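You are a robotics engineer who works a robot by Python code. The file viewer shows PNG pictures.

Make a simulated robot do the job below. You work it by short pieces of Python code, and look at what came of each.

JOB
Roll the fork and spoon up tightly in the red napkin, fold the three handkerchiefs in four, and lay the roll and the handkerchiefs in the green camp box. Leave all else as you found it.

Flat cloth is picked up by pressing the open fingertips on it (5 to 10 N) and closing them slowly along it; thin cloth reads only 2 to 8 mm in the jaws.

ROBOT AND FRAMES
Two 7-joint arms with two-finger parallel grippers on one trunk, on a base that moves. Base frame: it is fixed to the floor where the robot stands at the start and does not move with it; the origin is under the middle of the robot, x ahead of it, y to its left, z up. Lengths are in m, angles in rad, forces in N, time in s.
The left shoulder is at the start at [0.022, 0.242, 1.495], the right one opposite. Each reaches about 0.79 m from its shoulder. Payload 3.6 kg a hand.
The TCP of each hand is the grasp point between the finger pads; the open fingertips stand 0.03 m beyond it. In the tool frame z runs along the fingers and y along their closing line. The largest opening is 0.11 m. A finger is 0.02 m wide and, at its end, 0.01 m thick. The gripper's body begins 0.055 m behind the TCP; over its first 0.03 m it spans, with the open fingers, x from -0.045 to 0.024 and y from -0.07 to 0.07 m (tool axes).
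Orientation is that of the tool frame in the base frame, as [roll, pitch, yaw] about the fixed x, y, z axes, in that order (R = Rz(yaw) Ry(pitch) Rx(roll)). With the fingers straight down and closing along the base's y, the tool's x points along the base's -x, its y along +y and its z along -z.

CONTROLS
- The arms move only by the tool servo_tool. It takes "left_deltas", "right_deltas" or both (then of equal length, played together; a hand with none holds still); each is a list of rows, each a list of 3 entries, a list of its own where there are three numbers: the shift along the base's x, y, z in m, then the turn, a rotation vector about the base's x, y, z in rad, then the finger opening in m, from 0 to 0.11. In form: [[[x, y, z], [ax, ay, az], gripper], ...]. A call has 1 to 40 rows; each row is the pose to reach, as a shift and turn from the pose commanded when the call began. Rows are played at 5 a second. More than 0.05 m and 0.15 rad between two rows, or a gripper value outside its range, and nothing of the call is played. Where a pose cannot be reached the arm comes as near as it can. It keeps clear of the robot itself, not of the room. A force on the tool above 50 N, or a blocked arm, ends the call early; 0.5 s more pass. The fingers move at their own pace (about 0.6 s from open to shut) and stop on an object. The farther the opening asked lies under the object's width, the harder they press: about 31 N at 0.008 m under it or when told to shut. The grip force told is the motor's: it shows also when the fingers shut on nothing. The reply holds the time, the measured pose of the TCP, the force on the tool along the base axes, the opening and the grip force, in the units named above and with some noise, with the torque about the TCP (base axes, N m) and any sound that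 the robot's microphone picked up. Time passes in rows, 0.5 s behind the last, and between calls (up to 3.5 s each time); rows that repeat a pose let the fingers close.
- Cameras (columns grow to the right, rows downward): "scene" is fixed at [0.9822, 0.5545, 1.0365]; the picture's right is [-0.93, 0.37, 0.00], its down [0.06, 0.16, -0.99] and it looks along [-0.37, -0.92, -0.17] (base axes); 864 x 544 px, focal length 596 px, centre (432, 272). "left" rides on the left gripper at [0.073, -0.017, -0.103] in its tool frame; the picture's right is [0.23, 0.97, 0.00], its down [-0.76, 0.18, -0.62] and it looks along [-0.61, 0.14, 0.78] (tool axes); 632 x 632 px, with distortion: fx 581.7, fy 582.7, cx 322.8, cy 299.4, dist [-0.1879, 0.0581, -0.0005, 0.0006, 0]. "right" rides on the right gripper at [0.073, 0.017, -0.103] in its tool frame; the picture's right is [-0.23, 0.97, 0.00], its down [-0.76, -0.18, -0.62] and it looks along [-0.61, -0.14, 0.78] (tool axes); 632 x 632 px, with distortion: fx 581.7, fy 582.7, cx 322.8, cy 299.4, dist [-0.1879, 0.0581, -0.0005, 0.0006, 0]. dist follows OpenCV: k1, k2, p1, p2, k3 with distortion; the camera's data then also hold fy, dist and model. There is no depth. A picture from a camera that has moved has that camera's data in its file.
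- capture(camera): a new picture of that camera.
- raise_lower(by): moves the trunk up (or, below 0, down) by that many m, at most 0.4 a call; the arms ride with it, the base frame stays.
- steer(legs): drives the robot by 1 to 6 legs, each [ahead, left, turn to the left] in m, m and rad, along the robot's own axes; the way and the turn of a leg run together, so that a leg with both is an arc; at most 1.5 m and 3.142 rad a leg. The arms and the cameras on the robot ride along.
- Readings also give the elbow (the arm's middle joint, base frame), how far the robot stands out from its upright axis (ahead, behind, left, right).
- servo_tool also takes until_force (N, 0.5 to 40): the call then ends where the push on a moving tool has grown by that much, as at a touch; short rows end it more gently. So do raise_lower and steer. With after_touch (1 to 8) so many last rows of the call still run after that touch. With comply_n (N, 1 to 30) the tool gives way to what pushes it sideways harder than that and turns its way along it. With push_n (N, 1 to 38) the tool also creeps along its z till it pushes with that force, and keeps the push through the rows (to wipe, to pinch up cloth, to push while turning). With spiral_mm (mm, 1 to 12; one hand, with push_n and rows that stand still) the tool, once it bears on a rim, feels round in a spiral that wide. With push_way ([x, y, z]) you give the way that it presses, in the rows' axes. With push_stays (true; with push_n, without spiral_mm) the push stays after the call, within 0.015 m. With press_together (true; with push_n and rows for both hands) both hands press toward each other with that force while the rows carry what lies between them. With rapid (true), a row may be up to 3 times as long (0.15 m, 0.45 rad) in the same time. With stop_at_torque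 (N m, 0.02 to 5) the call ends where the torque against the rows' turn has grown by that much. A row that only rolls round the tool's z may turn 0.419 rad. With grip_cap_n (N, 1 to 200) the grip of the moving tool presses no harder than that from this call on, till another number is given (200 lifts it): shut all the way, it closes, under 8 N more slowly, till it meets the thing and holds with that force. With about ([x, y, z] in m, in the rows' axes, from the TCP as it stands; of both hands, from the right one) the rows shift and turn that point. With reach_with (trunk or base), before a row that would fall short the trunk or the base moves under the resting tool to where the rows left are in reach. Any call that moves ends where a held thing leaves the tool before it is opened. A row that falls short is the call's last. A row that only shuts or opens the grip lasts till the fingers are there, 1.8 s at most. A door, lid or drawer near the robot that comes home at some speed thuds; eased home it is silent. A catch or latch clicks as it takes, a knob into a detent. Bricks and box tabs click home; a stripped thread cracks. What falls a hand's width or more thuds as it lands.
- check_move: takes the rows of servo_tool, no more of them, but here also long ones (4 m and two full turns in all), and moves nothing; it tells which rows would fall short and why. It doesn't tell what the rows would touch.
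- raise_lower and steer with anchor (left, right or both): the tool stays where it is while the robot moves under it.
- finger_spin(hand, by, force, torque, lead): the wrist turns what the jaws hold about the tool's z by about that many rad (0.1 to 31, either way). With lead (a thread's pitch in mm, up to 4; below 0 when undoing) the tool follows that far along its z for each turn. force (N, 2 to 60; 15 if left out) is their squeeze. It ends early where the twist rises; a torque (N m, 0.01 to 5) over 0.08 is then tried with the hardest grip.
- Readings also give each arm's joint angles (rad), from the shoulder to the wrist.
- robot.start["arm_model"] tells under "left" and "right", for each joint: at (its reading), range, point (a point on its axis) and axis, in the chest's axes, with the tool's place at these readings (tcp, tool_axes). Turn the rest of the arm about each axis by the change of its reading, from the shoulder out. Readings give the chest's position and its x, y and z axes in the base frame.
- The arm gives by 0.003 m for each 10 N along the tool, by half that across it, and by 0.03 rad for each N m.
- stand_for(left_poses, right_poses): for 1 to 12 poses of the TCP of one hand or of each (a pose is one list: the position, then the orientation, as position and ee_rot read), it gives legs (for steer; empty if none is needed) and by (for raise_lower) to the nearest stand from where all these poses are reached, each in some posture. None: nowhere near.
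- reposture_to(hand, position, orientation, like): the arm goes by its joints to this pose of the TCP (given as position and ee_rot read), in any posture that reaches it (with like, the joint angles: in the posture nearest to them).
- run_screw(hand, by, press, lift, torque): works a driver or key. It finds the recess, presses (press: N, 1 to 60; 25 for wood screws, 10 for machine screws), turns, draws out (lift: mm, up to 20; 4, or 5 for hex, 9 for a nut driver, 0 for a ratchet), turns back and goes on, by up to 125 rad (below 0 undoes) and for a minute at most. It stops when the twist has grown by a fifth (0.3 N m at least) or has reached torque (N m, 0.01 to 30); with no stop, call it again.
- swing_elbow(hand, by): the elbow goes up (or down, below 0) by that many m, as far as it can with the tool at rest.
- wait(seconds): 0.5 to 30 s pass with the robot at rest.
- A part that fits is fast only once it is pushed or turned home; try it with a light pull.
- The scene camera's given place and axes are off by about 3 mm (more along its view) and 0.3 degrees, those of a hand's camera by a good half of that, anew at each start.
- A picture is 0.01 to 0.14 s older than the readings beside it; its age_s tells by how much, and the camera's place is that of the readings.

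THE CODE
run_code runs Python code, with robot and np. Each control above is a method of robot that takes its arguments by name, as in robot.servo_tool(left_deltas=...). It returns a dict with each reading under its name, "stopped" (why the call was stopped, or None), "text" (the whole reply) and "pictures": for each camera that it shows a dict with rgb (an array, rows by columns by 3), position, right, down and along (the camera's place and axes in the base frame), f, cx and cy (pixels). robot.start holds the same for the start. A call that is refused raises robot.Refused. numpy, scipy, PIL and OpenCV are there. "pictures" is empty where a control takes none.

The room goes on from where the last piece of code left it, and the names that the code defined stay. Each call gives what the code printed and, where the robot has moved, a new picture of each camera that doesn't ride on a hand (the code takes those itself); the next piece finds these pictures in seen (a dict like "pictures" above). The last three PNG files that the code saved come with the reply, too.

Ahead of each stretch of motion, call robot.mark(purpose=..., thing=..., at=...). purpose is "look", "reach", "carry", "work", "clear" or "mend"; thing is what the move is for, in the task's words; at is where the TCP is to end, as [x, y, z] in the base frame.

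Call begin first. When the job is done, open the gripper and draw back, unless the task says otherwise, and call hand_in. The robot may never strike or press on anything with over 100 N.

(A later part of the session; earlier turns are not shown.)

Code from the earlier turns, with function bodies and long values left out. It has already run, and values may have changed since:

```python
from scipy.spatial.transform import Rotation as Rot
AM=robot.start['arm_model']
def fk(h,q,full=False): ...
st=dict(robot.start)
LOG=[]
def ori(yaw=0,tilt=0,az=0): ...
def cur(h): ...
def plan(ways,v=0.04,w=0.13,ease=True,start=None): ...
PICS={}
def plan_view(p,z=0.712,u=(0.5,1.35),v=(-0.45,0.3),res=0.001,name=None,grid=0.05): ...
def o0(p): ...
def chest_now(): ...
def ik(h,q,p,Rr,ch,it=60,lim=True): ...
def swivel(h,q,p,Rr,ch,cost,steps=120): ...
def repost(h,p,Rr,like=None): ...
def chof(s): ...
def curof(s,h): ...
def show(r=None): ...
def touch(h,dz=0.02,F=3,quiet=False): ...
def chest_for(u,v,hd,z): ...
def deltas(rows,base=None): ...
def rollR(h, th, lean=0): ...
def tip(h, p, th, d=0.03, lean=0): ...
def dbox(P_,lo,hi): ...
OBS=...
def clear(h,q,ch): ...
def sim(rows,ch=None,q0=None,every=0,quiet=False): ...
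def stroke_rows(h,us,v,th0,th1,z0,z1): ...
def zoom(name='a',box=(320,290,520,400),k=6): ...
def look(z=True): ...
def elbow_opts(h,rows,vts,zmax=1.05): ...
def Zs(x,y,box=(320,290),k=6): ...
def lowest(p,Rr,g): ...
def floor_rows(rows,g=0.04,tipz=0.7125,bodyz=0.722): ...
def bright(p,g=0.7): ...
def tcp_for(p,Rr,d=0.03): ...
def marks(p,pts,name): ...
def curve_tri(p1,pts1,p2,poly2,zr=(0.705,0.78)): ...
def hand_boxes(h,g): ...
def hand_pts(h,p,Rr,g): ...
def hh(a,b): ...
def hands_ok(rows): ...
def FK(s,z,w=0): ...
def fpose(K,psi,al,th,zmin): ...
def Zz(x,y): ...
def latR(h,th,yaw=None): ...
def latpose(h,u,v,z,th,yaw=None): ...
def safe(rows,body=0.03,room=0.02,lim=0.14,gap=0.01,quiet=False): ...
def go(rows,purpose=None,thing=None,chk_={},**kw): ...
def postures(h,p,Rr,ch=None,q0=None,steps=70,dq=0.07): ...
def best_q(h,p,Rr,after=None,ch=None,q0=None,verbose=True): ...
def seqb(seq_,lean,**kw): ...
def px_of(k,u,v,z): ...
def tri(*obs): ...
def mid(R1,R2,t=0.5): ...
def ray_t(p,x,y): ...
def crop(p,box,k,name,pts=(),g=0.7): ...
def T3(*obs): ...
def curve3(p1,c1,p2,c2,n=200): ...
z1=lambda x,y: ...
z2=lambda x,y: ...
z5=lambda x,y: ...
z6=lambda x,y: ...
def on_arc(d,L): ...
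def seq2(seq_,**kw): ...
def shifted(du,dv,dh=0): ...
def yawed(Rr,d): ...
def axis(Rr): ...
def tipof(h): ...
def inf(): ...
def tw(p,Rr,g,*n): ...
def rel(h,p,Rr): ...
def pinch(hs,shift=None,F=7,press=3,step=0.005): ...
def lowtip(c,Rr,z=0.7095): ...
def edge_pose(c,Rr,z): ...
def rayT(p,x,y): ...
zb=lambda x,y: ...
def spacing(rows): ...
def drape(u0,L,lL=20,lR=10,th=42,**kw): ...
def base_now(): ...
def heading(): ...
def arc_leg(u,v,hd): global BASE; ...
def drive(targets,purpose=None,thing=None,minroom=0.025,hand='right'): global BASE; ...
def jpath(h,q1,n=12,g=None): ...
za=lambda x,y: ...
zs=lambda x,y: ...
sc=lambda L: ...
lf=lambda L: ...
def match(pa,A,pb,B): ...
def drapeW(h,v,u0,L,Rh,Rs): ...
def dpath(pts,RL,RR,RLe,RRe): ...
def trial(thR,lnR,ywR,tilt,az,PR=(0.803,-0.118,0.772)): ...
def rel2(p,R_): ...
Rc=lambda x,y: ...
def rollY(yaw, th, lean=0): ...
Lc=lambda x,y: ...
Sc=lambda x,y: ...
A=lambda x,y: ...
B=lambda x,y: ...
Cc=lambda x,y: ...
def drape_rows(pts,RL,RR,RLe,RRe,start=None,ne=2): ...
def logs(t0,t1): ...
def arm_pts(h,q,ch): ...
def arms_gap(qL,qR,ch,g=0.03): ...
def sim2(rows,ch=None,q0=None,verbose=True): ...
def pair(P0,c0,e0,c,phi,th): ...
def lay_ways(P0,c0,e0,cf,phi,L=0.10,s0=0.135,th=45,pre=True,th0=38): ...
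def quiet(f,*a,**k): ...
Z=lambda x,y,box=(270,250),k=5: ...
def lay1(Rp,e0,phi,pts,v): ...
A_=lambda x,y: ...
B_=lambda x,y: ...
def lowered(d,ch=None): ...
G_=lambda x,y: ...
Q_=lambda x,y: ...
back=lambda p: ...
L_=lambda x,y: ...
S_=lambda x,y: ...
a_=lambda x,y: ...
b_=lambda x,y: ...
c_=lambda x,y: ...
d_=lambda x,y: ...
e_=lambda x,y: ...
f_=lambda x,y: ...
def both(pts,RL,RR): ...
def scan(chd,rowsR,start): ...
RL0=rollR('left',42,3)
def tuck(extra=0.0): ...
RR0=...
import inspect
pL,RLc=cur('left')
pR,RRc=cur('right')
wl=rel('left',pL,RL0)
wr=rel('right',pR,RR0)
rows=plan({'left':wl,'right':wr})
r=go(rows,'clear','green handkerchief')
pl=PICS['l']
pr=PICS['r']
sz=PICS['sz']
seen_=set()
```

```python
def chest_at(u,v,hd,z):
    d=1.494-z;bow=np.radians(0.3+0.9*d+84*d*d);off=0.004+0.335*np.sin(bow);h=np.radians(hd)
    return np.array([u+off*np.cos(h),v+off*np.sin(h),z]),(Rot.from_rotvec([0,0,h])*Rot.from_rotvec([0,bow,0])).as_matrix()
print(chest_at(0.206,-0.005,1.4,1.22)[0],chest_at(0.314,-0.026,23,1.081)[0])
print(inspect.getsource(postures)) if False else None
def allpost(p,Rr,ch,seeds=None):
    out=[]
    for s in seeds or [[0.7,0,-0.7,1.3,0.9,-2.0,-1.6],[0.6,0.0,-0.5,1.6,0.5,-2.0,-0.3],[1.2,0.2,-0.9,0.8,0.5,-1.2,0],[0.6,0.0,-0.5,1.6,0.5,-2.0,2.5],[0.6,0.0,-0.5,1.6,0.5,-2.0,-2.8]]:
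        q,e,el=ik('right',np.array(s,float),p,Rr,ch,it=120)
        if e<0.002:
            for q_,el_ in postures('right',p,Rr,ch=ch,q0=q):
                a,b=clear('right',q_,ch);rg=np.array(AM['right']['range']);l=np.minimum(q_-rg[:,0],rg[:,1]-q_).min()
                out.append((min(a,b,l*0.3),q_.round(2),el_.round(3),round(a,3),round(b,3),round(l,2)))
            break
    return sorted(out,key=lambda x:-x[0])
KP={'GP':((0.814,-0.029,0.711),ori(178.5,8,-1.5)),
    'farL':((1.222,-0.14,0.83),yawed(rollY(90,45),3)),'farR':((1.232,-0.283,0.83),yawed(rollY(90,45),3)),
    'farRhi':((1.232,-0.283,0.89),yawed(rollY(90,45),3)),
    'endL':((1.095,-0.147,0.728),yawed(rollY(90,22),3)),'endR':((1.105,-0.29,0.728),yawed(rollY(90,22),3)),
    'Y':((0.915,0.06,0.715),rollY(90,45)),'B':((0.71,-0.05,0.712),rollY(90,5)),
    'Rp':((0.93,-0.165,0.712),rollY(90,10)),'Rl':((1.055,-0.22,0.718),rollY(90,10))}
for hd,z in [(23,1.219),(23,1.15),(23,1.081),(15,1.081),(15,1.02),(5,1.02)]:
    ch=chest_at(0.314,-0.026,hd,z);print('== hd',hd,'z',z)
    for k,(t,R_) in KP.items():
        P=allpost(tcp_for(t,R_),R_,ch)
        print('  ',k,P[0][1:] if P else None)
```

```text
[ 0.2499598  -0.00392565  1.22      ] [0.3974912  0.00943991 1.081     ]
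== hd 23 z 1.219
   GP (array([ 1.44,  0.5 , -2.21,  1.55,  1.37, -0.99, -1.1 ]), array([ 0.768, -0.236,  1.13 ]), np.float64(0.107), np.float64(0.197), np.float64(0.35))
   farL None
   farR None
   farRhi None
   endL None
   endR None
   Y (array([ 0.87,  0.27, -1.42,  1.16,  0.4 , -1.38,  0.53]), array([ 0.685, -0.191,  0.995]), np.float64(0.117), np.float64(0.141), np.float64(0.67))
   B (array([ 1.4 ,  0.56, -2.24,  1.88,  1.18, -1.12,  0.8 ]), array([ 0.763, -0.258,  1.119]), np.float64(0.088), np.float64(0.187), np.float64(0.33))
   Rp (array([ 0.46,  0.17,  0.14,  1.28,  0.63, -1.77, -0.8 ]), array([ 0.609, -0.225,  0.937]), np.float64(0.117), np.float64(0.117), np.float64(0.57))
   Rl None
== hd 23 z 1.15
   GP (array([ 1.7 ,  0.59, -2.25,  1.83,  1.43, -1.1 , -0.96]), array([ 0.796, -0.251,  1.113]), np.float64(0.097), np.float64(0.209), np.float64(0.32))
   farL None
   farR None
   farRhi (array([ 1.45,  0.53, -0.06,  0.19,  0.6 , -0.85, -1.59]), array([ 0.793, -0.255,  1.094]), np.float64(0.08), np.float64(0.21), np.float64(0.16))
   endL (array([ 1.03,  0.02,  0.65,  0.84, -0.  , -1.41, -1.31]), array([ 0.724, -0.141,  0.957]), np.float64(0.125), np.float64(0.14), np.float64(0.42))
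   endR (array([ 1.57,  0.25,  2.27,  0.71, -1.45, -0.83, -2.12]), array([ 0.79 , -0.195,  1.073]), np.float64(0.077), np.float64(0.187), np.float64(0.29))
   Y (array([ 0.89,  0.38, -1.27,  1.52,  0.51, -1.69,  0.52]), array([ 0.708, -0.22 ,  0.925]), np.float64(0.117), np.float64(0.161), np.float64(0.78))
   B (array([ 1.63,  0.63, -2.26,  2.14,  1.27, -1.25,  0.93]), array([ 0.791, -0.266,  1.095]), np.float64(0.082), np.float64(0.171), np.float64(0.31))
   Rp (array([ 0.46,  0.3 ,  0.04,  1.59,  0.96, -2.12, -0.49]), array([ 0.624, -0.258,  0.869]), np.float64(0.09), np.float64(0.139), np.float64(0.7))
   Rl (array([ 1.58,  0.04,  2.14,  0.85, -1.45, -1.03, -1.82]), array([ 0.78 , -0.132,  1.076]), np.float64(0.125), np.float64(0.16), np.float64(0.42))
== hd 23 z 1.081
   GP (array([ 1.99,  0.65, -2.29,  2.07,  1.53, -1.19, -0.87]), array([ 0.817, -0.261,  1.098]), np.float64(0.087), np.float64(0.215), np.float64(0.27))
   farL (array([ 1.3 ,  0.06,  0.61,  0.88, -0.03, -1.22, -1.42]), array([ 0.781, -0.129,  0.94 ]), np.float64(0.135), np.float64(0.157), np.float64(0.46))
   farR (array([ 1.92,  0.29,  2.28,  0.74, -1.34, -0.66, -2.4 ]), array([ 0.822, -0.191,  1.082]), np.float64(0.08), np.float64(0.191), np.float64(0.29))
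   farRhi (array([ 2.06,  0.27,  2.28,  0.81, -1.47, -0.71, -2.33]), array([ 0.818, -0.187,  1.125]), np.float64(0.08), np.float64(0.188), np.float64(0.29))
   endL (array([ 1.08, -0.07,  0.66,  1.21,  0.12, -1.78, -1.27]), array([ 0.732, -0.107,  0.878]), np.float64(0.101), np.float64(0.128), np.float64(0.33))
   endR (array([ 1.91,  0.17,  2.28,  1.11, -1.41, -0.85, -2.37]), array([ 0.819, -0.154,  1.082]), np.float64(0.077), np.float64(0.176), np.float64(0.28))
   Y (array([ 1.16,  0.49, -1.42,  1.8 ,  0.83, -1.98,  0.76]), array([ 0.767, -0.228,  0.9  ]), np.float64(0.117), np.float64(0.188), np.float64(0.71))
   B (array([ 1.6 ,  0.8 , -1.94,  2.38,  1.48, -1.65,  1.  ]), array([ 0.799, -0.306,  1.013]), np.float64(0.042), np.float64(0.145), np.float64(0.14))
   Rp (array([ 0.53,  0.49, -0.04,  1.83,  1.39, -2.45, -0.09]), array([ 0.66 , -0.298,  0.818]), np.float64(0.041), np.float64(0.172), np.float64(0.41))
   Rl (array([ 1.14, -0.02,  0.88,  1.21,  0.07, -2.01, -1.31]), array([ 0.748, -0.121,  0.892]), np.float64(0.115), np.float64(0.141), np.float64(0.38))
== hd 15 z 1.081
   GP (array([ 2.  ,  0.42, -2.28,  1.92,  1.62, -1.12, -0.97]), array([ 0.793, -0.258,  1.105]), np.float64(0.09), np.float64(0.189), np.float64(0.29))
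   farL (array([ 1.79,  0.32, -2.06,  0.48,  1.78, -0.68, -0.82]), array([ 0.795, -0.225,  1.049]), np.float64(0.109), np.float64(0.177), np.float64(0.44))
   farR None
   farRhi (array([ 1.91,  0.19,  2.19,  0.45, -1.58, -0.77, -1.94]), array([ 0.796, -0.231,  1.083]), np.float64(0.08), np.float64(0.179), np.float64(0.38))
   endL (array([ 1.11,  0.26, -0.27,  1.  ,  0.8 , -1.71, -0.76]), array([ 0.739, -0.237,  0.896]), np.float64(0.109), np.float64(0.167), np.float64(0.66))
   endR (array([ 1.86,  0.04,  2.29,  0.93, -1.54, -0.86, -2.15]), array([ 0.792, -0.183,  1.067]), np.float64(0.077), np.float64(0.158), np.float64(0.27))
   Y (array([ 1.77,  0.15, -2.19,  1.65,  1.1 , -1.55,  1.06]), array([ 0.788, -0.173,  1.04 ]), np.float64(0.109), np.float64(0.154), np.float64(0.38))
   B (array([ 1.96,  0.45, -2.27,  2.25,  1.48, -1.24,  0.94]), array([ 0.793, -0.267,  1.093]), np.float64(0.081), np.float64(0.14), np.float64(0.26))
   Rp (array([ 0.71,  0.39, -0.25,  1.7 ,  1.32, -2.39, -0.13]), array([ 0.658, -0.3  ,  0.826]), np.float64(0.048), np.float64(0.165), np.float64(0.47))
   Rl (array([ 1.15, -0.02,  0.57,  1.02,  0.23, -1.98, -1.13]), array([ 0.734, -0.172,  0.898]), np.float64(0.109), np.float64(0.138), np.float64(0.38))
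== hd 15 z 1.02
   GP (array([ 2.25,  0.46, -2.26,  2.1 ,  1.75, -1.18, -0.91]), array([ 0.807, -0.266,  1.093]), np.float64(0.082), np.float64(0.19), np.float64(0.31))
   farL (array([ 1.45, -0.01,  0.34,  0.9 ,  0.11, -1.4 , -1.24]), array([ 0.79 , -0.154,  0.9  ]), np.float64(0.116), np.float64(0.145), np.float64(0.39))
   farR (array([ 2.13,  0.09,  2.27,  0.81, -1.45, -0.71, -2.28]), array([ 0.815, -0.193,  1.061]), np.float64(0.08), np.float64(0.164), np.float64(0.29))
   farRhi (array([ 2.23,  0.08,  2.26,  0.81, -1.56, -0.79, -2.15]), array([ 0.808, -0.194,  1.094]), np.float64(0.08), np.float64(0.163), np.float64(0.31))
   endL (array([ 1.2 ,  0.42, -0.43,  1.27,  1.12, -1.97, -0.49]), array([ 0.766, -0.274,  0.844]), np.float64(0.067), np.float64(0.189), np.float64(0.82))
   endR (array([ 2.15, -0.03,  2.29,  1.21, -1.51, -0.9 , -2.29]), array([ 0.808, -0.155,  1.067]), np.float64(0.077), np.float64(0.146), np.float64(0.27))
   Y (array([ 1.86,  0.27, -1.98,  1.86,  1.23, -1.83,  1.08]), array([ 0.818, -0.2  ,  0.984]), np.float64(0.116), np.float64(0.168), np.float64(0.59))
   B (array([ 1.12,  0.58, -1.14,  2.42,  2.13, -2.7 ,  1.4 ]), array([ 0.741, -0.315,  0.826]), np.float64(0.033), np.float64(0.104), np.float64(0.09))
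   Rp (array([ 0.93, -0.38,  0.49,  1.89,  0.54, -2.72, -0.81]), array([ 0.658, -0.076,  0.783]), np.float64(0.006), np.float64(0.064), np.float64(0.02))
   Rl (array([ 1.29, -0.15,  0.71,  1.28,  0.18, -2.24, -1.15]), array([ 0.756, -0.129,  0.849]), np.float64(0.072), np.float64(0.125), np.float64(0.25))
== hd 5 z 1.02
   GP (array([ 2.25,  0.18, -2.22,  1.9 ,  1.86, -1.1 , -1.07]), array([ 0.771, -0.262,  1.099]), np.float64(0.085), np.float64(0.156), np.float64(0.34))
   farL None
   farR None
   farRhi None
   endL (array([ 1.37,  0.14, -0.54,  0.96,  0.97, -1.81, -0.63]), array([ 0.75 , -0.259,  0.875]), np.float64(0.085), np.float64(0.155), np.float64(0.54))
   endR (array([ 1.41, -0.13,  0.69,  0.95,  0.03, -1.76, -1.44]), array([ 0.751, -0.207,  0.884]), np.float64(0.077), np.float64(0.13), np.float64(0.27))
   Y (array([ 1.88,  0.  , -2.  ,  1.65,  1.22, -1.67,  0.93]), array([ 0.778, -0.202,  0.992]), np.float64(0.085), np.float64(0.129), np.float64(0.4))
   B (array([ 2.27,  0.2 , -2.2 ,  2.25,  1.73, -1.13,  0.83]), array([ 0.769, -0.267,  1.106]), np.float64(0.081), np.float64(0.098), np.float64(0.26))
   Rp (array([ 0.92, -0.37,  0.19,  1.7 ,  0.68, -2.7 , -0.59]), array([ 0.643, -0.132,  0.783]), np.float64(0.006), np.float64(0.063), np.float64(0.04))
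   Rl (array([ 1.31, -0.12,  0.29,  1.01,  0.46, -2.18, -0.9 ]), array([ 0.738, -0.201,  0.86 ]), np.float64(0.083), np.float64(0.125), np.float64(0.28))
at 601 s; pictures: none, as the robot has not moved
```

```python
BASE=base_now()
drive([(0.314,-0.026,23)])
sD=drive.s; chD=drive.ch
def Rot_(a,d): return Rot.from_rotvec(np.array(a,float)*np.radians(d))
def track(ch,q,start,ways,name,verbose=True):
    rows=plan({'right':ways},start={'right':start})
    qq=sim(rows,ch,{'right':q},quiet=True)['right'];el=ik('right',qq,*rows['right'][-1][:2],ch)[2]
    hr=min(min(dbox(hand_pts('right',p,R_,0.03),*OBS[k]).min() for k in (0,1,2,4)) for p,R_,g in rows['right'][::2])
    if verbose: print('  %-8s'%name,len(rows['right']),qq.round(2),el.round(3),[float(x) for x in sim.info['right']],'hand %.3f'%hr)
    return qq,rows['right'][-1][:2]
def lower_q(h,q,pose,u,v,hd,z0,z1):
    for z in np.linspace(z0,z1,12): q,e,el=ik(h,q,*pose,chest_at(u,v,hd,z),it=25)
    return q,e,el
Rg=ori(178.5,8,-1.5); eg=np.array([np.cos(np.radians(-1.5)),np.sin(np.radians(-1.5)),0])
def LPbox(u0,th0=45,th1=22,dz=0.0):
    return [(u0-0.012,0.895,th0,1),(u0+0.004,0.858+dz,th0,2),(u0,0.831+dz,th0,3),(u0-0.043,0.818+dz,th0-6,3),(u0-0.09,0.791+dz,th0-14,3),(u0-0.118,0.755+dz,th1+2,3),(u0-0.131,0.728+dz,th1,3)]
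def seq(z,hd=23):
    ch=chest_at(0.314,-0.026,hd,z)
    ql,e,el=lower_q('left',np.array(st['left_joint angles']),sD['left'],0.314,-0.026,hd,1.22,z);print('left',ql.round(2),el.round(3),np.round(clear('left',ql,ch),3))
    q,e,el=lower_q('right',np.array(st['right_joint angles']),sD['right'],0.314,-0.026,hd,1.22,z);print('right',q.round(2),el.round(3),np.round(clear('right',q,ch),3))
    s=sD['right']
    q,s=track(ch,q,s,[tw((0.814,-0.029,0.77),Rg,0.055),tw((0.814,-0.029,0.711),Rg,0.055)],'gpinch')
    q,s=track(ch,q,s,[tw((0.814,-0.029,0.87),Rg,0)],'glift')
    W=lay1(Rg,eg,-85.2,LPbox(1.23),-0.285)
    q,s=track(ch,q,s,W[:3],'gcarry'); q,s=track(ch,q,s,W[3:],'glay')
    Ry=rollY(90,45)
    q,s=track(ch,q,s,[(s[0]+[-0.02,0,0.09],s[1],0.03),tw((0.885,0.06,0.77),Ry,0.04),tw((0.915,0.06,0.725),Ry,0.04)],'ypick')
    W=lay1(rollY(90,0),(0,-1,0),3,LPbox(1.22),-0.14)
    q,s=track(ch,q,s,[tw((0.96,0.05,0.87),Ry,0)]+W[:3],'ycarry'); q,s=track(ch,q,s,W[3:],'ylay')
    Rb=rollY(90,5,-12)
    q,s=track(ch,q,s,[(s[0]+[-0.02,0,0.09],s[1],0.03),tw((0.71,-0.05,0.78),Rb,0.04),tw((0.71,-0.05,0.712),Rb,0.04)],'bpick')
    W=lay1(rollY(90,0,-12),(0,-1,0),3,LPbox(1.23,dz=0.008),-0.285)
    q,s=track(ch,q,s,[tw((0.70,-0.05,0.87),Rb,0)]+W[:3],'bcarry'); q,s=track(ch,q,s,W[3:],'blay')
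    Rr_=rollY(90,10)
    q,s=track(ch,q,s,[(s[0]+[-0.02,0,0.09],s[1],0.03),tw((0.93,-0.165,0.79),Rr_,0.09),tw((0.93,-0.165,0.712),Rr_,0.09)],'rpick')
    q,s=track(ch,q,s,[tw((0.94,-0.17,0.82),Rr_,0),tw((1.055,-0.22,0.81),yawed(Rr_,4),0),tw((1.055,-0.22,0.72),yawed(Rr_,4),0)],'rlay')
for z in (1.11,1.081): print('z',z); seq(z)
```

```text
legs [[0.102, -0.044, 0.378]] arm room {'left': 0.167, 'right': 0.068} hand room 0.034 tips {'left': array([0.775, 0.263, 0.84 ]), 'right': array([0.869, 0.061, 0.84 ])}
z 1.11
left [ 1.12  0.52 -1.2   2.14  1.01 -2.    0.34] [0.468 0.446 0.936] [0.124 0.162]
right [ 0.53 -0.03 -0.51  2.08  0.4  -2.26 -0.35] [ 0.598 -0.141  0.817] [0.04  0.075]
  gpinch   13 [ 0.36 -0.21 -0.03  1.97  0.77 -2.59 -1.75] [ 0.538 -0.122  0.808] [0.0156, 0.031, 0.006, 0.0] hand 0.172
  glift    4 [ 0.84 -0.4   0.33  2.23  0.2  -2.86 -2.19] [ 0.63  -0.031  0.884] [0.196, 0.047, 0.012, 0.0] hand 0.187
  gcarry   21 [ 1.26  0.39  0.4   0.61  0.12 -1.03 -1.44] [ 0.787 -0.227  0.983] [0.147, 0.1, 0.061, 0.0] hand 0.035
  glay     12 [ 0.96  0.21  0.6   1.06  0.21 -1.64 -1.35] [ 0.734 -0.199  0.899] [0.0002, 0.108, 0.164, 0.61] hand 0.040
  ypick    17 [ 0.36 -0.29 -0.2   1.71 -0.26 -1.45 -0.59] [ 0.524 -0.096  0.815] [0.0002, 0.039, -0.021, 0.0] hand 0.042
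  ycarry   18 [ 1.22  0.24  0.17  0.73  0.25 -1.13 -1.2 ] [ 0.777 -0.178  0.965] [0.0002, 0.048, 0.008, 0.0] hand 0.098
  ylay     12 [ 0.94  0.09  0.36  1.11  0.37 -1.72 -1.07] [ 0.72  -0.158  0.89 ] [0.0002, 0.113, 0.142, 0.49] hand 0.115
  bpick    16 [ 0.09 -0.38 -0.19  2.17  0.49 -2.74 -0.16] [ 0.443 -0.104  0.816] [0.0827, 0.051, -0.053, 0.0] hand 0.169
  bcarry   27 [ 1.24  0.5  -0.08  0.63  0.36 -1.07 -1.13] [ 0.786 -0.25   0.986] [0.1962, 0.053, -0.057, 0.0] hand 0.050
  blay     12 [ 0.87  0.45  0.11  1.08  0.58 -1.7  -0.98] [ 0.729 -0.262  0.9  ] [0.0002, 0.084, 0.187, 0.71] hand 0.050
  rpick    11 [ 0.56  0.01  0.35  1.73  0.8  -2.4  -0.64] [ 0.623 -0.173  0.82 ] [0.0, 0.043, 0.089, 0.06] hand 0.052
  rlay     11 [ 0.91  0.31  0.27  1.08  0.74 -2.01 -0.96] [ 0.73  -0.224  0.895] [0.0002, 0.056, 0.091, 0.0] hand 0.090
z 1.081
left [ 1.18  0.51 -1.15  2.21  1.15 -2.15  0.42] [0.485 0.449 0.912] [0.11  0.145]
right [ 0.57 -0.12 -0.47  2.15  0.41 -2.39 -0.38] [ 0.6   -0.113  0.791] [0.014 0.064]
  gpinch   13 [ 0.41 -0.35  0.05  2.07  0.72 -2.74 -1.79] [ 0.535 -0.08   0.79 ] [0.0845, 0.01, 0.01, 0.0] hand 0.172
  glift    4 [ 0.98 -0.4   0.35  2.3   0.02 -2.86 -2.31] [ 0.661 -0.019  0.875] [0.2348, 0.026, 0.015, 0.0] hand 0.187
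  gcarry   21 [ 1.28  0.32  0.54  0.8   0.1  -1.2  -1.48] [ 0.793 -0.208  0.944] [0.1871, 0.1, 0.072, 0.0] hand 0.035
  glay     12 [ 1.04  0.13  0.73  1.19  0.13 -1.75 -1.42] [ 0.746 -0.171  0.874] [0.0002, 0.097, 0.158, 0.53] hand 0.040
  ypick    17 [ 0.39 -0.28 -0.25  1.82 -0.19 -1.59 -0.57] [ 0.535 -0.095  0.784] [0.0012, 0.007, -0.012, 0.0] hand 0.042
  ycarry   18 [ 1.22  0.24  0.18  0.9   0.31 -1.29 -1.16] [ 0.783 -0.176  0.926] [0.0002, 0.018, 0.015, 0.0] hand 0.098
  ylay     12 [ 0.97  0.08  0.37  1.25  0.42 -1.88 -1.02] [ 0.727 -0.15   0.858] [0.0002, 0.081, 0.141, 0.48] hand 0.115
  bpick    16 [ 0.12 -0.4  -0.19  2.26  0.49 -2.86 -0.15] [ 0.448 -0.093  0.79 ] [0.1228, 0.021, -0.057, 0.0] hand 0.169
  bcarry   27 [ 1.22  0.5   0.04  0.82  0.37 -1.24 -1.13] [ 0.79  -0.249  0.944] [0.2223, 0.023, -0.051, 0.0] hand 0.050
  blay     12 [ 0.9   0.39  0.24  1.21  0.56 -1.86 -1.  ] [ 0.736 -0.246  0.863] [0.0002, 0.086, 0.182, 0.8] hand 0.050
  rpick    11 [ 0.67 -0.13  0.49  1.83  0.7  -2.54 -0.74] [ 0.635 -0.122  0.802] [0.0002, 0.025, 0.083, 0.0] hand 0.052
  rlay     11 [ 0.97  0.2   0.47  1.21  0.63 -2.19 -1.  ] [ 0.739 -0.189  0.863] [0.0002, 0.045, 0.085, 0.0] hand 0.090
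at 601 s; pictures: none, as the robot has not moved
```

```python
def swivel(q,ch,h='right'):
    c,C=ch;tcp,Rm,pts,axs=fk(h,q,True);W=pts@C.T+c;S,E,Wr=W[1],W[3],W[5]
    a=(Wr-S)/np.linalg.norm(Wr-S);d=np.array([0,0,-1.]);d-=a*(d@a);d/=np.linalg.norm(d);o=np.cross(d,a)
    if o[1]>0: o=-o
    e=E-S;return np.degrees(np.arctan2(e@o,e@d))
def swv(t,R_,ch):
    P=allpost(tcp_for(t,R_),R_,ch);out={}
    for m,q,el,a,b,l in P:
        s=int(round(swivel(q,ch)/15))*15
        out[s]=max(out.get(s,-9),m)
    return ' '.join('%d:%.0f'%(s,out[s]*1000) for s in sorted(out))
KP2={'S0':(sD['right'][0]+0.03*axis(sD['right'][1]),sD['right'][1]),'GP':((0.814,-0.029,0.711),Rg),'GPup':((0.83,-0.04,0.86),Rg),
    'farL':((1.222,-0.14,0.83),yawed(rollY(90,45),3)),'farR':((1.232,-0.283,0.83),yawed(rollY(90,45,-8),3)),
    'endL':((1.095,-0.147,0.728),yawed(rollY(90,22),3)),'endR':((1.105,-0.29,0.728),yawed(rollY(90,22,-8),3)),
    'Y':((0.915,0.06,0.715),rollY(90,45)),'Yup':((0.94,0.05,0.87),rollY(90,45)),'B':((0.71,-0.05,0.712),rollY(90,5,-12)),'Bup':((0.72,-0.05,0.86),rollY(90,30,-12)),
    'Rp':((0.93,-0.165,0.712),rollY(90,10)),'Rup':((0.95,-0.17,0.81),rollY(90,10)),'Rl':((1.055,-0.22,0.718),rollY(90,10))}
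ch=chest_at(0.314,-0.026,23,1.11)
for k,(t,R_) in KP2.items(): print('%-5s'%k,swv(t,R_,ch))
print(swivel(np.array(st['right_joint angles']),chest_now()))
```

```text
S0    -15:30 0:39 15:56 30:81 45:121 60:121 75:115 90:129 105:129 120:126 135:70 150:20
GP    -30:4 -15:30 0:26 15:38 30:62 45:68 60:46 75:35 90:50 105:78 120:89 135:29
GPup  60:45 75:32 90:22 105:39 120:59 135:30
farL  -150:13 -135:82 -120:120 -105:114 -90:107 -75:109 -60:119 -45:130 -30:130 -15:130 0:130 15:130 30:130 45:123 60:109 75:98 90:95 105:101 120:108 135:87 150:0
farR  -150:8 -135:87 -120:110 -105:110 -90:110 -75:110 -60:110 -45:110 -30:110 -15:110 0:110 15:104 30:89 45:76 60:66 75:60 90:56 105:59 120:66 135:69 150:9
endL  -150:3 -135:79 -120:83 -105:62 -90:50 -75:53 -60:69 -45:89 -30:120 -15:124 0:117 15:122 30:110 45:87 60:62 75:48 90:42 105:52 120:68 135:72
endR  -150:12 -135:71 -120:107 -105:107 -90:107 -75:107 -60:107 -45:107 -30:107 -15:107 0:107 15:97 30:66 45:39 60:17 75:1 90:-7 105:-1 120:13 135:26
Y     -30:-14 -15:32 0:31 15:41 30:62 45:93 60:117 75:117 90:117 105:117 120:108 135:43
Yup   -15:41 0:63 15:77 30:107 45:130 60:125 75:111 90:116 105:130 120:130 135:67 150:11
B     -30:-39
Bup   -30:-63
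Rp    -45:19 -30:60 -15:57 0:44 15:53 30:61 45:26 60:-14 75:-34 90:-43 105:-27 120:2 135:8
Rup   -45:35 -30:52 -15:-17
Rl    -150:13 -135:76 -120:113 -105:104 -90:90 -75:89 -60:102 -45:123 -30:130 -15:125 0:118 15:112 30:80 45:51 60:29 75:13 90:5 105:13 120:29 135:39
21.69273988040418
at 601 s; pictures: none, as the robot has not moved
```

```python
def allpost(p,Rr,ch,seeds=None):
    out=[];rg=np.array(AM['right']['range']);got=[]
    for s in seeds or [[0.7,0,-0.7,1.3,0.9,-2.0,-1.0],[0.5,0.0,0.2,1.8,0.5,-2.3,-0.6],[1.2,0.6,-1.4,1.8,1.4,-1.8,0.3],[1.6,0.6,-2.2,1.9,1.3,-1.1,0.0]]:
        q,e,el=ik('right',np.array(s,float),p,Rr,ch,it=150)
        if e<0.002 and all(np.abs(q-g).max()>0.15 for g in got):
            for q_,el_ in postures('right',p,Rr,ch=ch,q0=q):
                a,b=clear('right',q_,ch);l=np.minimum(q_-rg[:,0],rg[:,1]-q_).min();got.append(q_)
                out.append((min(a,b,l*0.3),q_.round(2),el_.round(3),round(a,3),round(b,3),round(l,2)))
    return sorted(out,key=lambda x:-x[0])
for z in (1.22,1.16,1.11):
    ch=chest_at(0.314,-0.026,23,z);print('z',z)
    for k in ('GP','GPup','B','Bup','Rp','Rup','Rl'): print('%-5s'%k,swv(*KP2[k],ch))
```

```text
z 1.22
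GP    -30:4 -15:42 0:75 15:105 30:103 45:79 60:63 75:60 90:77 105:99 120:104 135:47
GPup  -30:16 -15:38 0:0 15:16 30:82 45:72 60:44 75:30 90:35 105:56 120:75 135:45
B     -30:-32 -15:22 0:70 15:89 30:77 45:69 60:63 75:79 90:105 105:117 120:91 135:18
Bup   -30:-45 -15:9 0:45 15:4 75:81 90:81 105:81 120:81 135:33
Rp    -135:51 -120:55 -105:27 -90:10 -75:8 -60:23 -45:49 -30:80 -15:97 0:116 15:117 30:79 45:47 60:23 75:8 90:5 105:18 120:38 135:52 150:0
Rup   -60:17 -45:48 -30:83 -15:109 0:117 15:117 30:77 45:38 60:8 75:-13 90:-21 105:-8 120:15 135:24
Rl    
z 1.16
GP    -30:-2 -15:42 0:77 15:87 30:94 45:72 60:49 75:44 90:57 105:85 120:96 135:36
GPup  45:55 60:48 75:28 90:26 105:46 120:67 135:33
B     -30:-39 -15:24 0:37 15:1 30:58 45:65 60:56 75:70 90:97 105:120 120:86 135:20
Bup   -30:-57 -15:-9 90:33 105:33 120:33 135:33 150:25
Rp    -45:29 -30:73 -15:94 0:95 15:99 30:76 45:35 60:3 75:-19 90:-26 105:-10 120:16 135:26
Rup   -60:3 -45:39 -30:83 -15:103 0:88 15:95 30:66 45:30 60:-9 75:-31 90:-40 105:-26 120:3 135:2
Rl    -150:0 -135:68 -120:124 -105:124 -90:124 -75:124 -60:124 -45:124 -30:124 -15:124 0:124 15:115 30:93 45:75 60:60 75:50 90:45 105:50 120:61 135:68 150:24
z 1.11
GP    -30:2 -15:30 0:27 15:40 30:66 45:68 60:47 75:36 90:49 105:76 120:87 135:33
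GPup  60:45 75:32 90:22 105:39 120:59 135:30
B     -30:-36 45:26 60:58 75:71 90:96 105:104 120:95 135:24
Bup   -30:-63 90:0 105:0 120:0 135:0 150:0 165:0 180:0
Rp    -45:18 -30:60 -15:55 0:44 15:56 30:60 45:28 60:-13 75:-36 90:-43 105:-28 120:1 135:7
Rup   -45:38 -30:53 30:40 45:25 60:-13 75:-40 90:-52 105:-37 120:-15
Rl    -150:13 -135:76 -120:113 -105:104 -90:90 -75:89 -60:102 -45:123 -30:130 -15:125 0:118 15:112 30:80 45:51 60:29 75:13 90:5 105:13 120:29 135:39
at 601 s; pictures: none, as the robot has not moved
```

```python
def track(ch,q,start,ways,name,verbose=True):
    rows=plan({'right':ways},start={'right':start})
    qq=sim(rows,ch,{'right':q},quiet=True)['right'];el=ik('right',qq,*rows['right'][-1][:2],ch)[2]
    hr=min(min(dbox(hand_pts('right',p,R_,0.03),*OBS[k]).min() for k in (0,1,2,4)) for p,R_,g in rows['right'][::2])
    if verbose: print('  %-8s'%name,len(rows['right']),qq.round(2),el.round(3),'sw %.0f'%swivel(qq,ch),[float(x) for x in sim.info['right']],'hand %.3f'%hr)
    return qq,rows['right'][-1][:2]
def ride(q,s,z0,z1,anchor=False,B=(0.314,-0.026,23)):
    w=9;wb=9;we=0
    for z in np.linspace(z0,z1,12):
        p=s[0]+([0,0,0] if anchor else [0,0,z-z0]);ch=chest_at(*B,z);q,e,el=ik('right',q,p,s[1],ch,it=25);a,b=clear('right',q,ch);w=min(w,a);wb=min(wb,b);we=max(we,e)
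    print('  trunk   ',z1,q.round(2),el.round(3),'sw %.0f'%swivel(q,ch),round(we,4),round(w,3),round(wb,3))
    return q,(p,s[1]),ch
def setsw(q,s,ch,sw):
    P=postures('right',*s,ch=ch,q0=q);q2=min(P,key=lambda x:abs(swivel(x[0],ch)-sw))
    print('  swing   ',q2[0].round(2),q2[1].round(3),'sw %.0f'%swivel(q2[0],ch));return q2[0]
def seq1(zl=1.11,sw0=None,swy=None,swb=None):
    ch=chest_at(0.314,-0.026,23,1.22);q=np.array(st['right_joint angles']);s=sD['right']
    if sw0 is not None: q=setsw(q,s,ch,sw0)
    q,s=track(ch,q,s,[tw((0.814,-0.029,0.77),Rg,0.055),tw((0.814,-0.029,0.711),Rg,0.055)],'gpinch')
    q,s=track(ch,q,s,[tw((0.814,-0.029,0.85),Rg,0)],'glift')
    W=lay1(Rg,eg,-85.2,[(1.04,0.895+1.22-zl,45,1)],-0.22)
    q,s=track(ch,q,s,W,'gturn'); q,s,ch=ride(q,s,1.22,zl)
    W=lay1(Rg,eg,-85.2,LPbox(1.23),-0.285)
    q,s=track(ch,q,s,W[:3],'gcarry'); q,s=track(ch,q,s,W[3:],'glay')
    Ry=rollY(90,45)
    q,s=track(ch,q,s,[(s[0]+[-0.02,0,0.09],s[1],0.03)],'up')
    if swy is not None: q=setsw(q,s,ch,swy)
    q,s=track(ch,q,s,[tw((0.885,0.06,0.77),Ry,0.04),tw((0.915,0.06,0.725),Ry,0.04)],'ypick')
    W=lay1(rollY(90,0),(0,-1,0),3,LPbox(1.22),-0.14)
    q,s=track(ch,q,s,[tw((0.96,0.05,0.87),Ry,0)]+W[:3],'ycarry'); q,s=track(ch,q,s,W[3:],'ylay')
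    Rb=rollY(90,5,-8)
    q,s,ch=ride(q,s,zl,1.22) if 0 else (q,s,ch)
    q,s=track(ch,q,s,[(s[0]+[-0.05,0,0.08],s[1],0.03)],'up'); q,s,ch=ride(q,s,zl,1.22)
    if swb is not None: q=setsw(q,s,ch,swb)
    q,s=track(ch,q,s,[tw((0.71,-0.05,0.78),Rb,0.04),tw((0.71,-0.05,0.712),Rb,0.04)],'bpick')
    W=lay1(rollY(90,0,-8),(0,-1,0),3,[(1.04,0.895+1.22-zl,45,1)],-0.22)
    q,s=track(ch,q,s,[tw((0.72,-0.05,0.85),rollY(90,15,-8),0)]+W,'blift'); q,s,ch=ride(q,s,1.22,zl)
    W=lay1(rollY(90,0,-8),(0,-1,0),3,LPbox(1.23,dz=0.008),-0.285)
    q,s=track(ch,q,s,W[:3],'bcarry'); q,s=track(ch,q,s,W[3:],'blay')
    Rr_=rollY(90,18)
    q,s=track(ch,q,s,[(s[0]+[-0.02,0,0.09],s[1],0.03),tw((0.93,-0.165,0.79),Rr_,0.09),tw((0.93,-0.165,0.712),Rr_,0.09)],'rpick')
    q,s=track(ch,q,s,[tw((0.95,-0.17,0.81),Rr_,0),tw((1.055,-0.22,0.81),yawed(Rr_,4),0),tw((1.055,-0.22,0.72),yawed(Rr_,4),0)],'rlay')
seq1()
print(); seq1(1.11,40,60,None)
```

```text
gpinch   13 [ 0.52  0.43 -0.78  1.54  1.02 -1.8  -1.47] [ 0.633 -0.274  0.957] sw 44 [0.0, 0.056, 0.109, 0.59] hand 0.172
  glift    4 [ 0.65  0.49 -0.69  1.88  1.53 -2.42 -1.02] [ 0.668 -0.28   0.985] sw 43 [0.0, 0.067, 0.156, 0.44] hand 0.186
  gturn    13 [ 0.63  0.65 -0.11  1.78  0.84 -1.89 -0.46] [ 0.676 -0.337  1.014] sw 36 [0.0, 0.001, 0.175, 0.49] hand 0.105
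  trunk    1.11 [ 0.63  0.67 -0.03  1.93  0.91 -1.97 -0.41] [ 0.687 -0.341  0.892] sw 36 0.0 0.007 0.199
  gcarry   11 [ 1.25  0.6  -0.32  0.61  0.64 -1.   -1.15] [ 0.785 -0.271  0.993] sw 34 [0.0001, 0.008, 0.21, 0.55] hand 0.040
  glay     12 [ 0.87  0.65 -0.2   1.06  0.9  -1.59 -0.88] [ 0.731 -0.311  0.921] sw 39 [0.0002, 0.035, 0.208, 0.7] hand 0.040
  up       3 [ 0.86  0.7  -0.09  1.34  1.1  -2.   -0.68] [ 0.73  -0.328  0.929] sw 36 [0.0, 0.02, 0.21, 0.87] hand 0.042
  ypick    20 [ 0.73  0.32 -0.92  1.71  0.44 -1.88  0.3 ] [ 0.678 -0.216  0.849] sw 40 [0.0001, 0.021, 0.127, 0.37] hand 0.076
  ycarry   18 [ 1.28  0.51 -0.62  0.73  0.77 -1.05 -0.87] [ 0.789 -0.236  0.989] sw 46 [0.0001, 0.077, 0.144, 0.59] hand 0.098
  ylay     12 [ 1.    0.59 -0.56  1.11  1.06 -1.56 -0.59] [ 0.75  -0.278  0.93 ] sw 48 [0.0002, 0.068, 0.202, 0.8] hand 0.115
  up       3 [ 0.93  0.72 -0.49  1.54  1.3  -1.95 -0.27] [ 0.739 -0.32   0.937] sw 50 [0.0, 0.028, 0.206, 0.91] hand 0.169
  trunk    1.22 [ 0.93  0.64 -0.54  1.35  1.23 -1.87 -0.37] [ 0.724 -0.305  1.059] sw 48 0.0001 0.028 0.206
  bpick    15 [ 0.44  0.49 -0.96  1.8   1.14 -2.1   0.49] [ 0.614 -0.298  0.951] sw 45 [0.0, 0.013, 0.154, 0.35] hand 0.184
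  blift    17 [ 0.68  0.81 -0.3   1.78  0.93 -1.82 -0.32] [ 0.683 -0.371  1.046] sw 49 [0.0002, -0.023, 0.139, 0.0] hand 0.105
  trunk    1.11 [ 0.66  0.87 -0.21  1.93  0.99 -1.88 -0.25] [ 0.695 -0.381  0.931] sw 51 0.0001 -0.033 0.219
  bcarry   11 [ 1.27  0.63 -0.43  0.63  0.72 -1.01 -1.09] [ 0.785 -0.278  0.998] sw 40 [0.0001, -0.024, 0.215, 0.57] hand 0.040
  blay     12 [ 0.9   0.73 -0.34  1.08  1.   -1.58 -0.8 ] [ 0.734 -0.327  0.935] sw 47 [0.0002, 0.02, 0.216, 0.72] hand 0.041
  rpick    11 [ 0.45  0.7  -0.28  1.84  1.16 -1.94 -0.17] [ 0.65  -0.356  0.874] sw 48 [0.0, -0.024, 0.196, 0.54] hand 0.042
  rlay     10 [ 0.77  0.65 -0.22  1.26  1.11 -1.73 -0.72] [ 0.714 -0.317  0.904] sw 41 [0.0, -0.012, 0.203, 0.58] hand 0.088

  swing    [ 0.62  0.32 -0.92  1.75  0.48 -1.86  0.01] [ 0.645 -0.231  0.961] sw 40
  gpinch   13 [ 0.71  0.55 -1.09  1.54  1.14 -1.65 -1.35] [ 0.675 -0.289  0.993] sw 61 [0.0, 0.03, 0.148, 0.59] hand 0.172
  glift    4 [ 0.89  0.67 -1.04  1.88  1.56 -2.1  -1.02] [ 0.712 -0.308  1.042] sw 63 [0.0, 0.04, 0.184, 0.63] hand 0.186
  gturn    13 [ 0.81  1.   -0.58  1.78  1.02 -1.7  -0.18] [ 0.691 -0.403  1.093] sw 64 [0.0, -0.059, 0.208, 0.54] hand 0.105
  trunk    1.11 [ 0.81  1.09 -0.51  1.93  1.06 -1.72 -0.11] [ 0.704 -0.416  0.989] sw 68 0.0001 -0.068 0.237
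  gcarry   11 [ 1.3   0.67 -0.62  0.61  0.82 -0.95 -1.06] [ 0.786 -0.284  1.004] sw 50 [0.0001, -0.055, 0.217, 0.55] hand 0.040
  glay     12 [ 0.96  0.81 -0.58  1.06  1.11 -1.46 -0.76] [ 0.739 -0.342  0.954] sw 60 [0.0002, 0.003, 0.221, 0.7] hand 0.040
  up       3 [ 0.97  0.94 -0.52  1.34  1.31 -1.78 -0.56] [ 0.734 -0.375  0.98 ] sw 60 [0.0, -0.027, 0.229, 1.09] hand 0.042
  swing    [ 0.97  0.94 -0.52  1.34  1.31 -1.78 -0.56] [ 0.734 -0.375  0.98 ] sw 60
  ypick    20 [ 0.95  0.43 -1.22  1.71  0.65 -1.9   0.57] [ 0.728 -0.228  0.892] sw 59 [0.0001, -0.039, 0.167, 0.46] hand 0.076
  ycarry   18 [ 1.36  0.57 -0.9   0.73  0.92 -0.99 -0.78] [ 0.794 -0.248  1.005] sw 61 [0.0001, 0.05, 0.176, 0.62] hand 0.098
  ylay     12 [ 1.12  0.71 -0.9   1.11  1.22 -1.42 -0.51] [ 0.763 -0.298  0.963] sw 66 [0.0002, 0.046, 0.21, 0.8] hand 0.115
  up       3 [ 1.13  0.89 -0.87  1.54  1.41 -1.73 -0.21] [ 0.754 -0.349  0.987] sw 68 [0.0, -0.001, 0.222, 0.97] hand 0.169
  trunk    1.22 [ 1.1   0.79 -0.91  1.35  1.38 -1.68 -0.31] [ 0.737 -0.332  1.102] sw 66 0.0001 -0.001 0.223
  bpick    15 [ 0.7   0.59 -1.31  1.8   1.24 -1.9   0.62] [ 0.67  -0.301  0.992] sw 64 [0.0, -0.013, 0.175, 0.38] hand 0.184
  blift    17 [ 0.98  1.09 -0.83  1.78  1.05 -1.61 -0.1 ] [ 0.697 -0.415  1.126] sw 74 [0.0, -0.068, 0.139, 0.18] hand 0.105
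  trunk    1.11 [ 0.99  1.19 -0.78  1.93  1.08 -1.64 -0.02] [ 0.71  -0.427  1.023] sw 77 0.0 -0.068 0.245
  bcarry   11 [ 1.34  0.72 -0.8   0.63  0.93 -0.95 -0.99] [ 0.787 -0.292  1.015] sw 59 [0.0001, -0.066, 0.221, 0.57] hand 0.040
  blay     12 [ 1.05  0.89 -0.8   1.08  1.22 -1.41 -0.7 ] [ 0.745 -0.354  0.976] sw 70 [0.0001, -0.009, 0.225, 0.72] hand 0.041
  rpick    11 [ 0.78  1.03 -0.88  1.84  1.25 -1.58  0.01] [ 0.701 -0.402  0.963] sw 77 [0.0, -0.068, 0.237, 0.54] hand 0.042
  rlay     10 [ 0.95  0.89 -0.76  1.26  1.34 -1.46 -0.61] [ 0.733 -0.36   0.961] sw 69 [0.0, -0.062, 0.23, 0.58] hand 0.088
at 601 s; pictures: none, as the robot has not moved
```

```python
def seq2(zl=1.11,sw0=None,swy=None,swb=None,swr=None,vm=-0.10):
    ch=chest_at(0.314,-0.026,23,1.22);q=np.array(st['right_joint angles']);s=sD['right']
    if sw0 is not None: q=setsw(q,s,ch,sw0)
    q,s=track(ch,q,s,[tw((0.814,-0.029,0.77),Rg,0.055),tw((0.814,-0.029,0.711),Rg,0.055)],'gpinch')
    q,s=track(ch,q,s,[tw((0.825,-0.029,0.84),Rg,0)],'glift')
    W=lay1(Rg,eg,-85.2,[(1.07,0.895+1.22-zl,45,1)],vm)
    q,s=track(ch,q,s,W,'gturn'); q,s,ch=ride(q,s,1.22,zl)
    W=lay1(Rg,eg,-85.2,LPbox(1.23),-0.285)
    q,s=track(ch,q,s,W[:3],'gcarry'); q,s=track(ch,q,s,W[3:],'glay')
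    Ry=rollY(90,45)
    q,s=track(ch,q,s,[(s[0]+[-0.01,0.02,0.07],s[1],0.03)],'up')
    if swy is not None: q=setsw(q,s,ch,swy)
    q,s=track(ch,q,s,[tw((0.885,0.06,0.77),Ry,0.04),tw((0.915,0.06,0.725),Ry,0.04)],'ypick')
    W=lay1(rollY(90,0),(0,-1,0),3,LPbox(1.22),-0.14)
    q,s=track(ch,q,s,[tw((0.96,0.05,0.87),Ry,0)]+W[:3],'ycarry'); q,s=track(ch,q,s,W[3:],'ylay')
    Rb=rollY(90,5,-8)
    q,s=track(ch,q,s,[(s[0]+[-0.02,0,0.03],s[1],0.03)],'up'); q,s,ch=ride(q,s,zl,1.22)
    if swb is not None: q=setsw(q,s,ch,swb)
    q,s=track(ch,q,s,[tw((0.71,-0.05,0.78),Rb,0.04),tw((0.71,-0.05,0.712),Rb,0.04)],'bpick')
    W=lay1(rollY(90,0,-8),(0,-1,0),3,[(1.07,0.895+1.22-zl,45,1)],vm)
    q,s=track(ch,q,s,[tw((0.73,-0.05,0.845),rollY(90,25,-8),0)]+W,'blift'); q,s,ch=ride(q,s,1.22,zl)
    W=lay1(rollY(90,0,-8),(0,-1,0),3,LPbox(1.23,dz=0.008),-0.285)
    q,s=track(ch,q,s,W[:3],'bcarry'); q,s=track(ch,q,s,W[3:],'blay')
    Rr_=rollY(90,18)
    q,s=track(ch,q,s,[(s[0]+[-0.01,0.02,0.07],s[1],0.03)],'up')
    if swr is not None: q=setsw(q,s,ch,swr)
    q,s=track(ch,q,s,[tw((0.93,-0.165,0.79),Rr_,0.09),tw((0.93,-0.165,0.712),Rr_,0.09)],'rpick')
    q,s=track(ch,q,s,[tw((0.95,-0.17,0.81),Rr_,0),tw((1.055,-0.22,0.81),yawed(Rr_,4),0),tw((1.055,-0.22,0.72),yawed(Rr_,4),0)],'rlay')
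seq2(1.11,None,None,25,15);print()
seq2(1.11,10,None,None,15)
```

```text
gpinch   13 [ 0.52  0.43 -0.78  1.54  1.02 -1.8  -1.47] [ 0.633 -0.274  0.957] sw 44 [0.0, 0.056, 0.109, 0.59] hand 0.172
  glift    4 [ 0.65  0.48 -0.68  1.83  1.47 -2.35 -1.11] [ 0.668 -0.278  0.984] sw 43 [0.0, 0.069, 0.155, 0.51] hand 0.186
  gturn    13 [ 0.89  0.42 -0.36  1.53  0.66 -1.89 -0.37] [ 0.716 -0.244  1.029] sw 31 [0.0, 0.059, 0.171, 0.55] hand 0.223
  trunk    1.11 [ 0.89  0.42 -0.29  1.71  0.7  -2.02 -0.33] [ 0.731 -0.243  0.897] sw 29 0.0001 0.104 0.177
  gcarry   13 [ 1.26  0.61 -0.35  0.61  0.66 -0.99 -1.14] [ 0.785 -0.272  0.994] sw 36 [0.0001, 0.038, 0.193, 0.55] hand 0.040
  glay     12 [ 0.87  0.67 -0.25  1.06  0.93 -1.58 -0.86] [ 0.732 -0.316  0.924] sw 41 [0.0002, 0.03, 0.21, 0.7] hand 0.040
  up       2 [ 0.9   0.68 -0.19  1.27  1.05 -1.89 -0.68] [ 0.736 -0.319  0.932] sw 38 [0.0, 0.029, 0.212, 0.97] hand 0.052
  ypick    20 [ 0.72  0.31 -0.91  1.71  0.43 -1.88  0.29] [ 0.676 -0.215  0.847] sw 39 [0.0001, 0.026, 0.127, 0.47] hand 0.094
  ycarry   18 [ 1.28  0.5  -0.6   0.73  0.76 -1.05 -0.87] [ 0.788 -0.235  0.988] sw 45 [0.0001, 0.075, 0.142, 0.59] hand 0.098
  ylay     12 [ 0.99  0.58 -0.54  1.11  1.05 -1.57 -0.6 ] [ 0.749 -0.277  0.929] sw 47 [0.0002, 0.069, 0.201, 0.8] hand 0.115
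  up       1 [ 0.95  0.64 -0.51  1.31  1.13 -1.73 -0.47] [ 0.742 -0.296  0.928] sw 48 [0.0, 0.052, 0.206, 1.04] hand 0.169
  trunk    1.22 [ 0.97  0.56 -0.56  1.07  1.08 -1.63 -0.58] [ 0.73  -0.277  1.056] sw 46 0.0001 0.052 0.196
  swing    [ 0.89  0.39 -0.21  1.07  0.85 -1.74 -0.71] [ 0.717 -0.24   1.03 ] sw 25
  bpick    16 [ 0.14  0.16 -0.48  1.8   0.8  -2.26  0.12] [ 0.509 -0.244  0.908] sw 12 [0.0, 0.088, 0.028, 0.09] hand 0.183
  blift    16 [ 0.92  0.48 -0.45  1.53  0.72 -1.89 -0.29] [ 0.722 -0.258  1.04 ] sw 37 [0.0001, 0.09, 0.05, 0.08] hand 0.222
  trunk    1.11 [ 0.92  0.5  -0.38  1.7   0.77 -2.02 -0.24] [ 0.738 -0.259  0.909] sw 36 0.0001 0.089 0.186
  bcarry   13 [ 1.27  0.63 -0.43  0.63  0.71 -1.02 -1.09] [ 0.785 -0.278  0.998] sw 40 [0.0001, 0.028, 0.201, 0.57] hand 0.040
  blay     12 [ 0.9   0.72 -0.33  1.08  1.   -1.58 -0.81] [ 0.734 -0.326  0.934] sw 47 [0.0002, 0.021, 0.215, 0.72] hand 0.041
  up       2 [ 0.93  0.75 -0.29  1.28  1.13 -1.88 -0.62] [ 0.739 -0.331  0.945] sw 44 [0.0, 0.017, 0.218, 0.98] hand 0.052
  swing    [ 0.91  0.45  0.15  1.28  0.78 -2.02 -0.85] [ 0.736 -0.261  0.907] sw 14
  rpick    10 [ 0.42  0.16  0.19  1.84  0.82 -2.19 -0.58] [ 0.601 -0.225  0.81 ] sw 7 [0.0001, 0.033, 0.098, 0.2] hand 0.083
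  rlay     10 [ 0.76  0.4   0.14  1.26  0.85 -1.87 -0.9 ] [ 0.705 -0.259  0.874] sw 16 [0.0001, 0.04, 0.107, 0.12] hand 0.088

  swing    [ 0.36  0.02 -0.51  1.75  0.13 -1.71 -0.47] [ 0.555 -0.178  0.921] sw 9
  gpinch   13 [ 0.42  0.31 -0.57  1.54  0.91 -1.89 -1.58] [ 0.602 -0.254  0.937] sw 31 [0.0, 0.087, 0.078, 0.47] hand 0.172
  glift    4 [ 0.5   0.25 -0.39  1.83  1.36 -2.61 -1.19] [ 0.62  -0.23   0.945] sw 23 [0.0002, 0.095, 0.125, 0.25] hand 0.186
  gturn    13 [ 0.84  0.26 -0.16  1.53  0.49 -1.88 -0.55] [ 0.701 -0.205  1.01 ] sw 17 [0.0, 0.113, 0.128, 0.32] hand 0.223
  trunk    1.11 [ 0.86  0.24 -0.1   1.71  0.52 -2.   -0.53] [ 0.713 -0.197  0.877] sw 15 0.0001 0.1 0.154
  gcarry   13 [ 1.24  0.56 -0.17  0.61  0.54 -1.02 -1.2 ] [ 0.785 -0.263  0.989] sw 25 [0.0001, 0.065, 0.169, 0.55] hand 0.040
  glay     12 [ 0.86  0.55 -0.02  1.06  0.77 -1.64 -0.95] [ 0.729 -0.29   0.908] sw 28 [0.0002, 0.056, 0.198, 0.7] hand 0.040
  up       2 [ 0.88  0.53  0.04  1.27  0.87 -1.97 -0.8 ] [ 0.734 -0.282  0.911] sw 22 [0.0, 0.06, 0.197, 0.89] hand 0.052
  ypick    20 [ 0.57  0.17 -0.68  1.71  0.22 -1.8   0.04] [ 0.629 -0.192  0.821] sw 23 [0.0001, 0.036, 0.087, 0.44] hand 0.094
  ycarry   18 [ 1.24  0.44 -0.37  0.73  0.62 -1.09 -0.96] [ 0.785 -0.221  0.977] sw 32 [0.0001, 0.048, 0.105, 0.44] hand 0.098
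  ylay     12 [ 0.92  0.45 -0.26  1.11  0.88 -1.66 -0.7 ] [ 0.737 -0.248  0.906] sw 31 [0.0002, 0.099, 0.184, 0.8] hand 0.115
  up       1 [ 0.87  0.46 -0.21  1.31  0.96 -1.85 -0.59] [ 0.728 -0.258  0.898] sw 30 [0.0, 0.09, 0.185, 0.87] hand 0.169
  trunk    1.22 [ 0.9   0.43 -0.27  1.07  0.89 -1.72 -0.68] [ 0.719 -0.248  1.034] sw 29 0.0001 0.09 0.18
  bpick    16 [ 0.19  0.24 -0.57  1.8   0.9  -2.25  0.22] [ 0.531 -0.26   0.914] sw 19 [0.0001, 0.072, 0.05, 0.01] hand 0.183
  blift    16 [ 0.95  0.52 -0.52  1.53  0.77 -1.88 -0.24] [ 0.727 -0.268  1.049] sw 41 [0.0002, 0.073, 0.064, 0.0] hand 0.222
  trunk    1.11 [ 0.95  0.55 -0.45  1.7   0.82 -2.   -0.18] [ 0.743 -0.271  0.919] sw 40 0.0001 0.077 0.192
  bcarry   13 [ 1.28  0.65 -0.48  0.63  0.75 -1.01 -1.08] [ 0.786 -0.281  1.   ] sw 43 [0.0001, 0.021, 0.207, 0.57] hand 0.040
  blay     12 [ 0.91  0.75 -0.41  1.08  1.04 -1.55 -0.78] [ 0.736 -0.332  0.941] sw 51 [0.0002, 0.014, 0.218, 0.72] hand 0.041
  up       2 [ 0.95  0.79 -0.37  1.28  1.17 -1.84 -0.6 ] [ 0.74  -0.34   0.953] sw 48 [0.0, 0.008, 0.221, 1.02] hand 0.052
  swing    [ 0.9   0.47  0.13  1.28  0.8  -2.02 -0.84] [ 0.736 -0.265  0.908] sw 16
  rpick    10 [ 0.42  0.18  0.17  1.84  0.85 -2.19 -0.56] [ 0.603 -0.232  0.811] sw 9 [0.0001, 0.034, 0.101, 0.19] hand 0.083
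  rlay     10 [ 0.76  0.42  0.12  1.26  0.87 -1.87 -0.89] [ 0.705 -0.262  0.876] sw 18 [0.0001, 0.04, 0.11, 0.11] hand 0.088
at 601 s; pictures: none, as the robot has not moved
```

```python
BASE=base_now()
r=drive([(0.314,-0.026,23)],'reach','green handkerchief')
print(r['stopped'] if r else 'not driven')
look(False)
```

```text
legs [[0.102, -0.044, 0.378]] arm room {'left': 0.167, 'right': 0.068} hand room 0.034 tips {'left': array([0.775, 0.263, 0.84 ]), 'right': array([0.869, 0.061, 0.84 ])}
l [0.7528 0.2662 0.8628] z [ 0.64  0.21 -0.74] x [-0.35  0.94 -0.03] w 0.0185 g 0.1 F [0.  0.2 0.4] elb [0.422 0.425 1.03 ] q [ 0.96  0.5  -1.38  1.81  0.66 -1.52  0.2 ]
r [0.8487 0.0699 0.8617] z [ 0.68  0.08 -0.73] x [ 0.26 -0.96  0.14] w 0.0299 g 0.1 F [0.3 0.9 0. ] elb [ 0.597 -0.197  0.932] q [ 0.45  0.16 -0.67  1.75  0.27 -1.79 -0.26]
t 602.8 base [ 0.318 -0.023] 23.8 chest [ 0.355 -0.007  1.22 ] cx [ 0.907  0.403 -0.119]
None
at 603 s; pictures: scene, l.png, r.png
```

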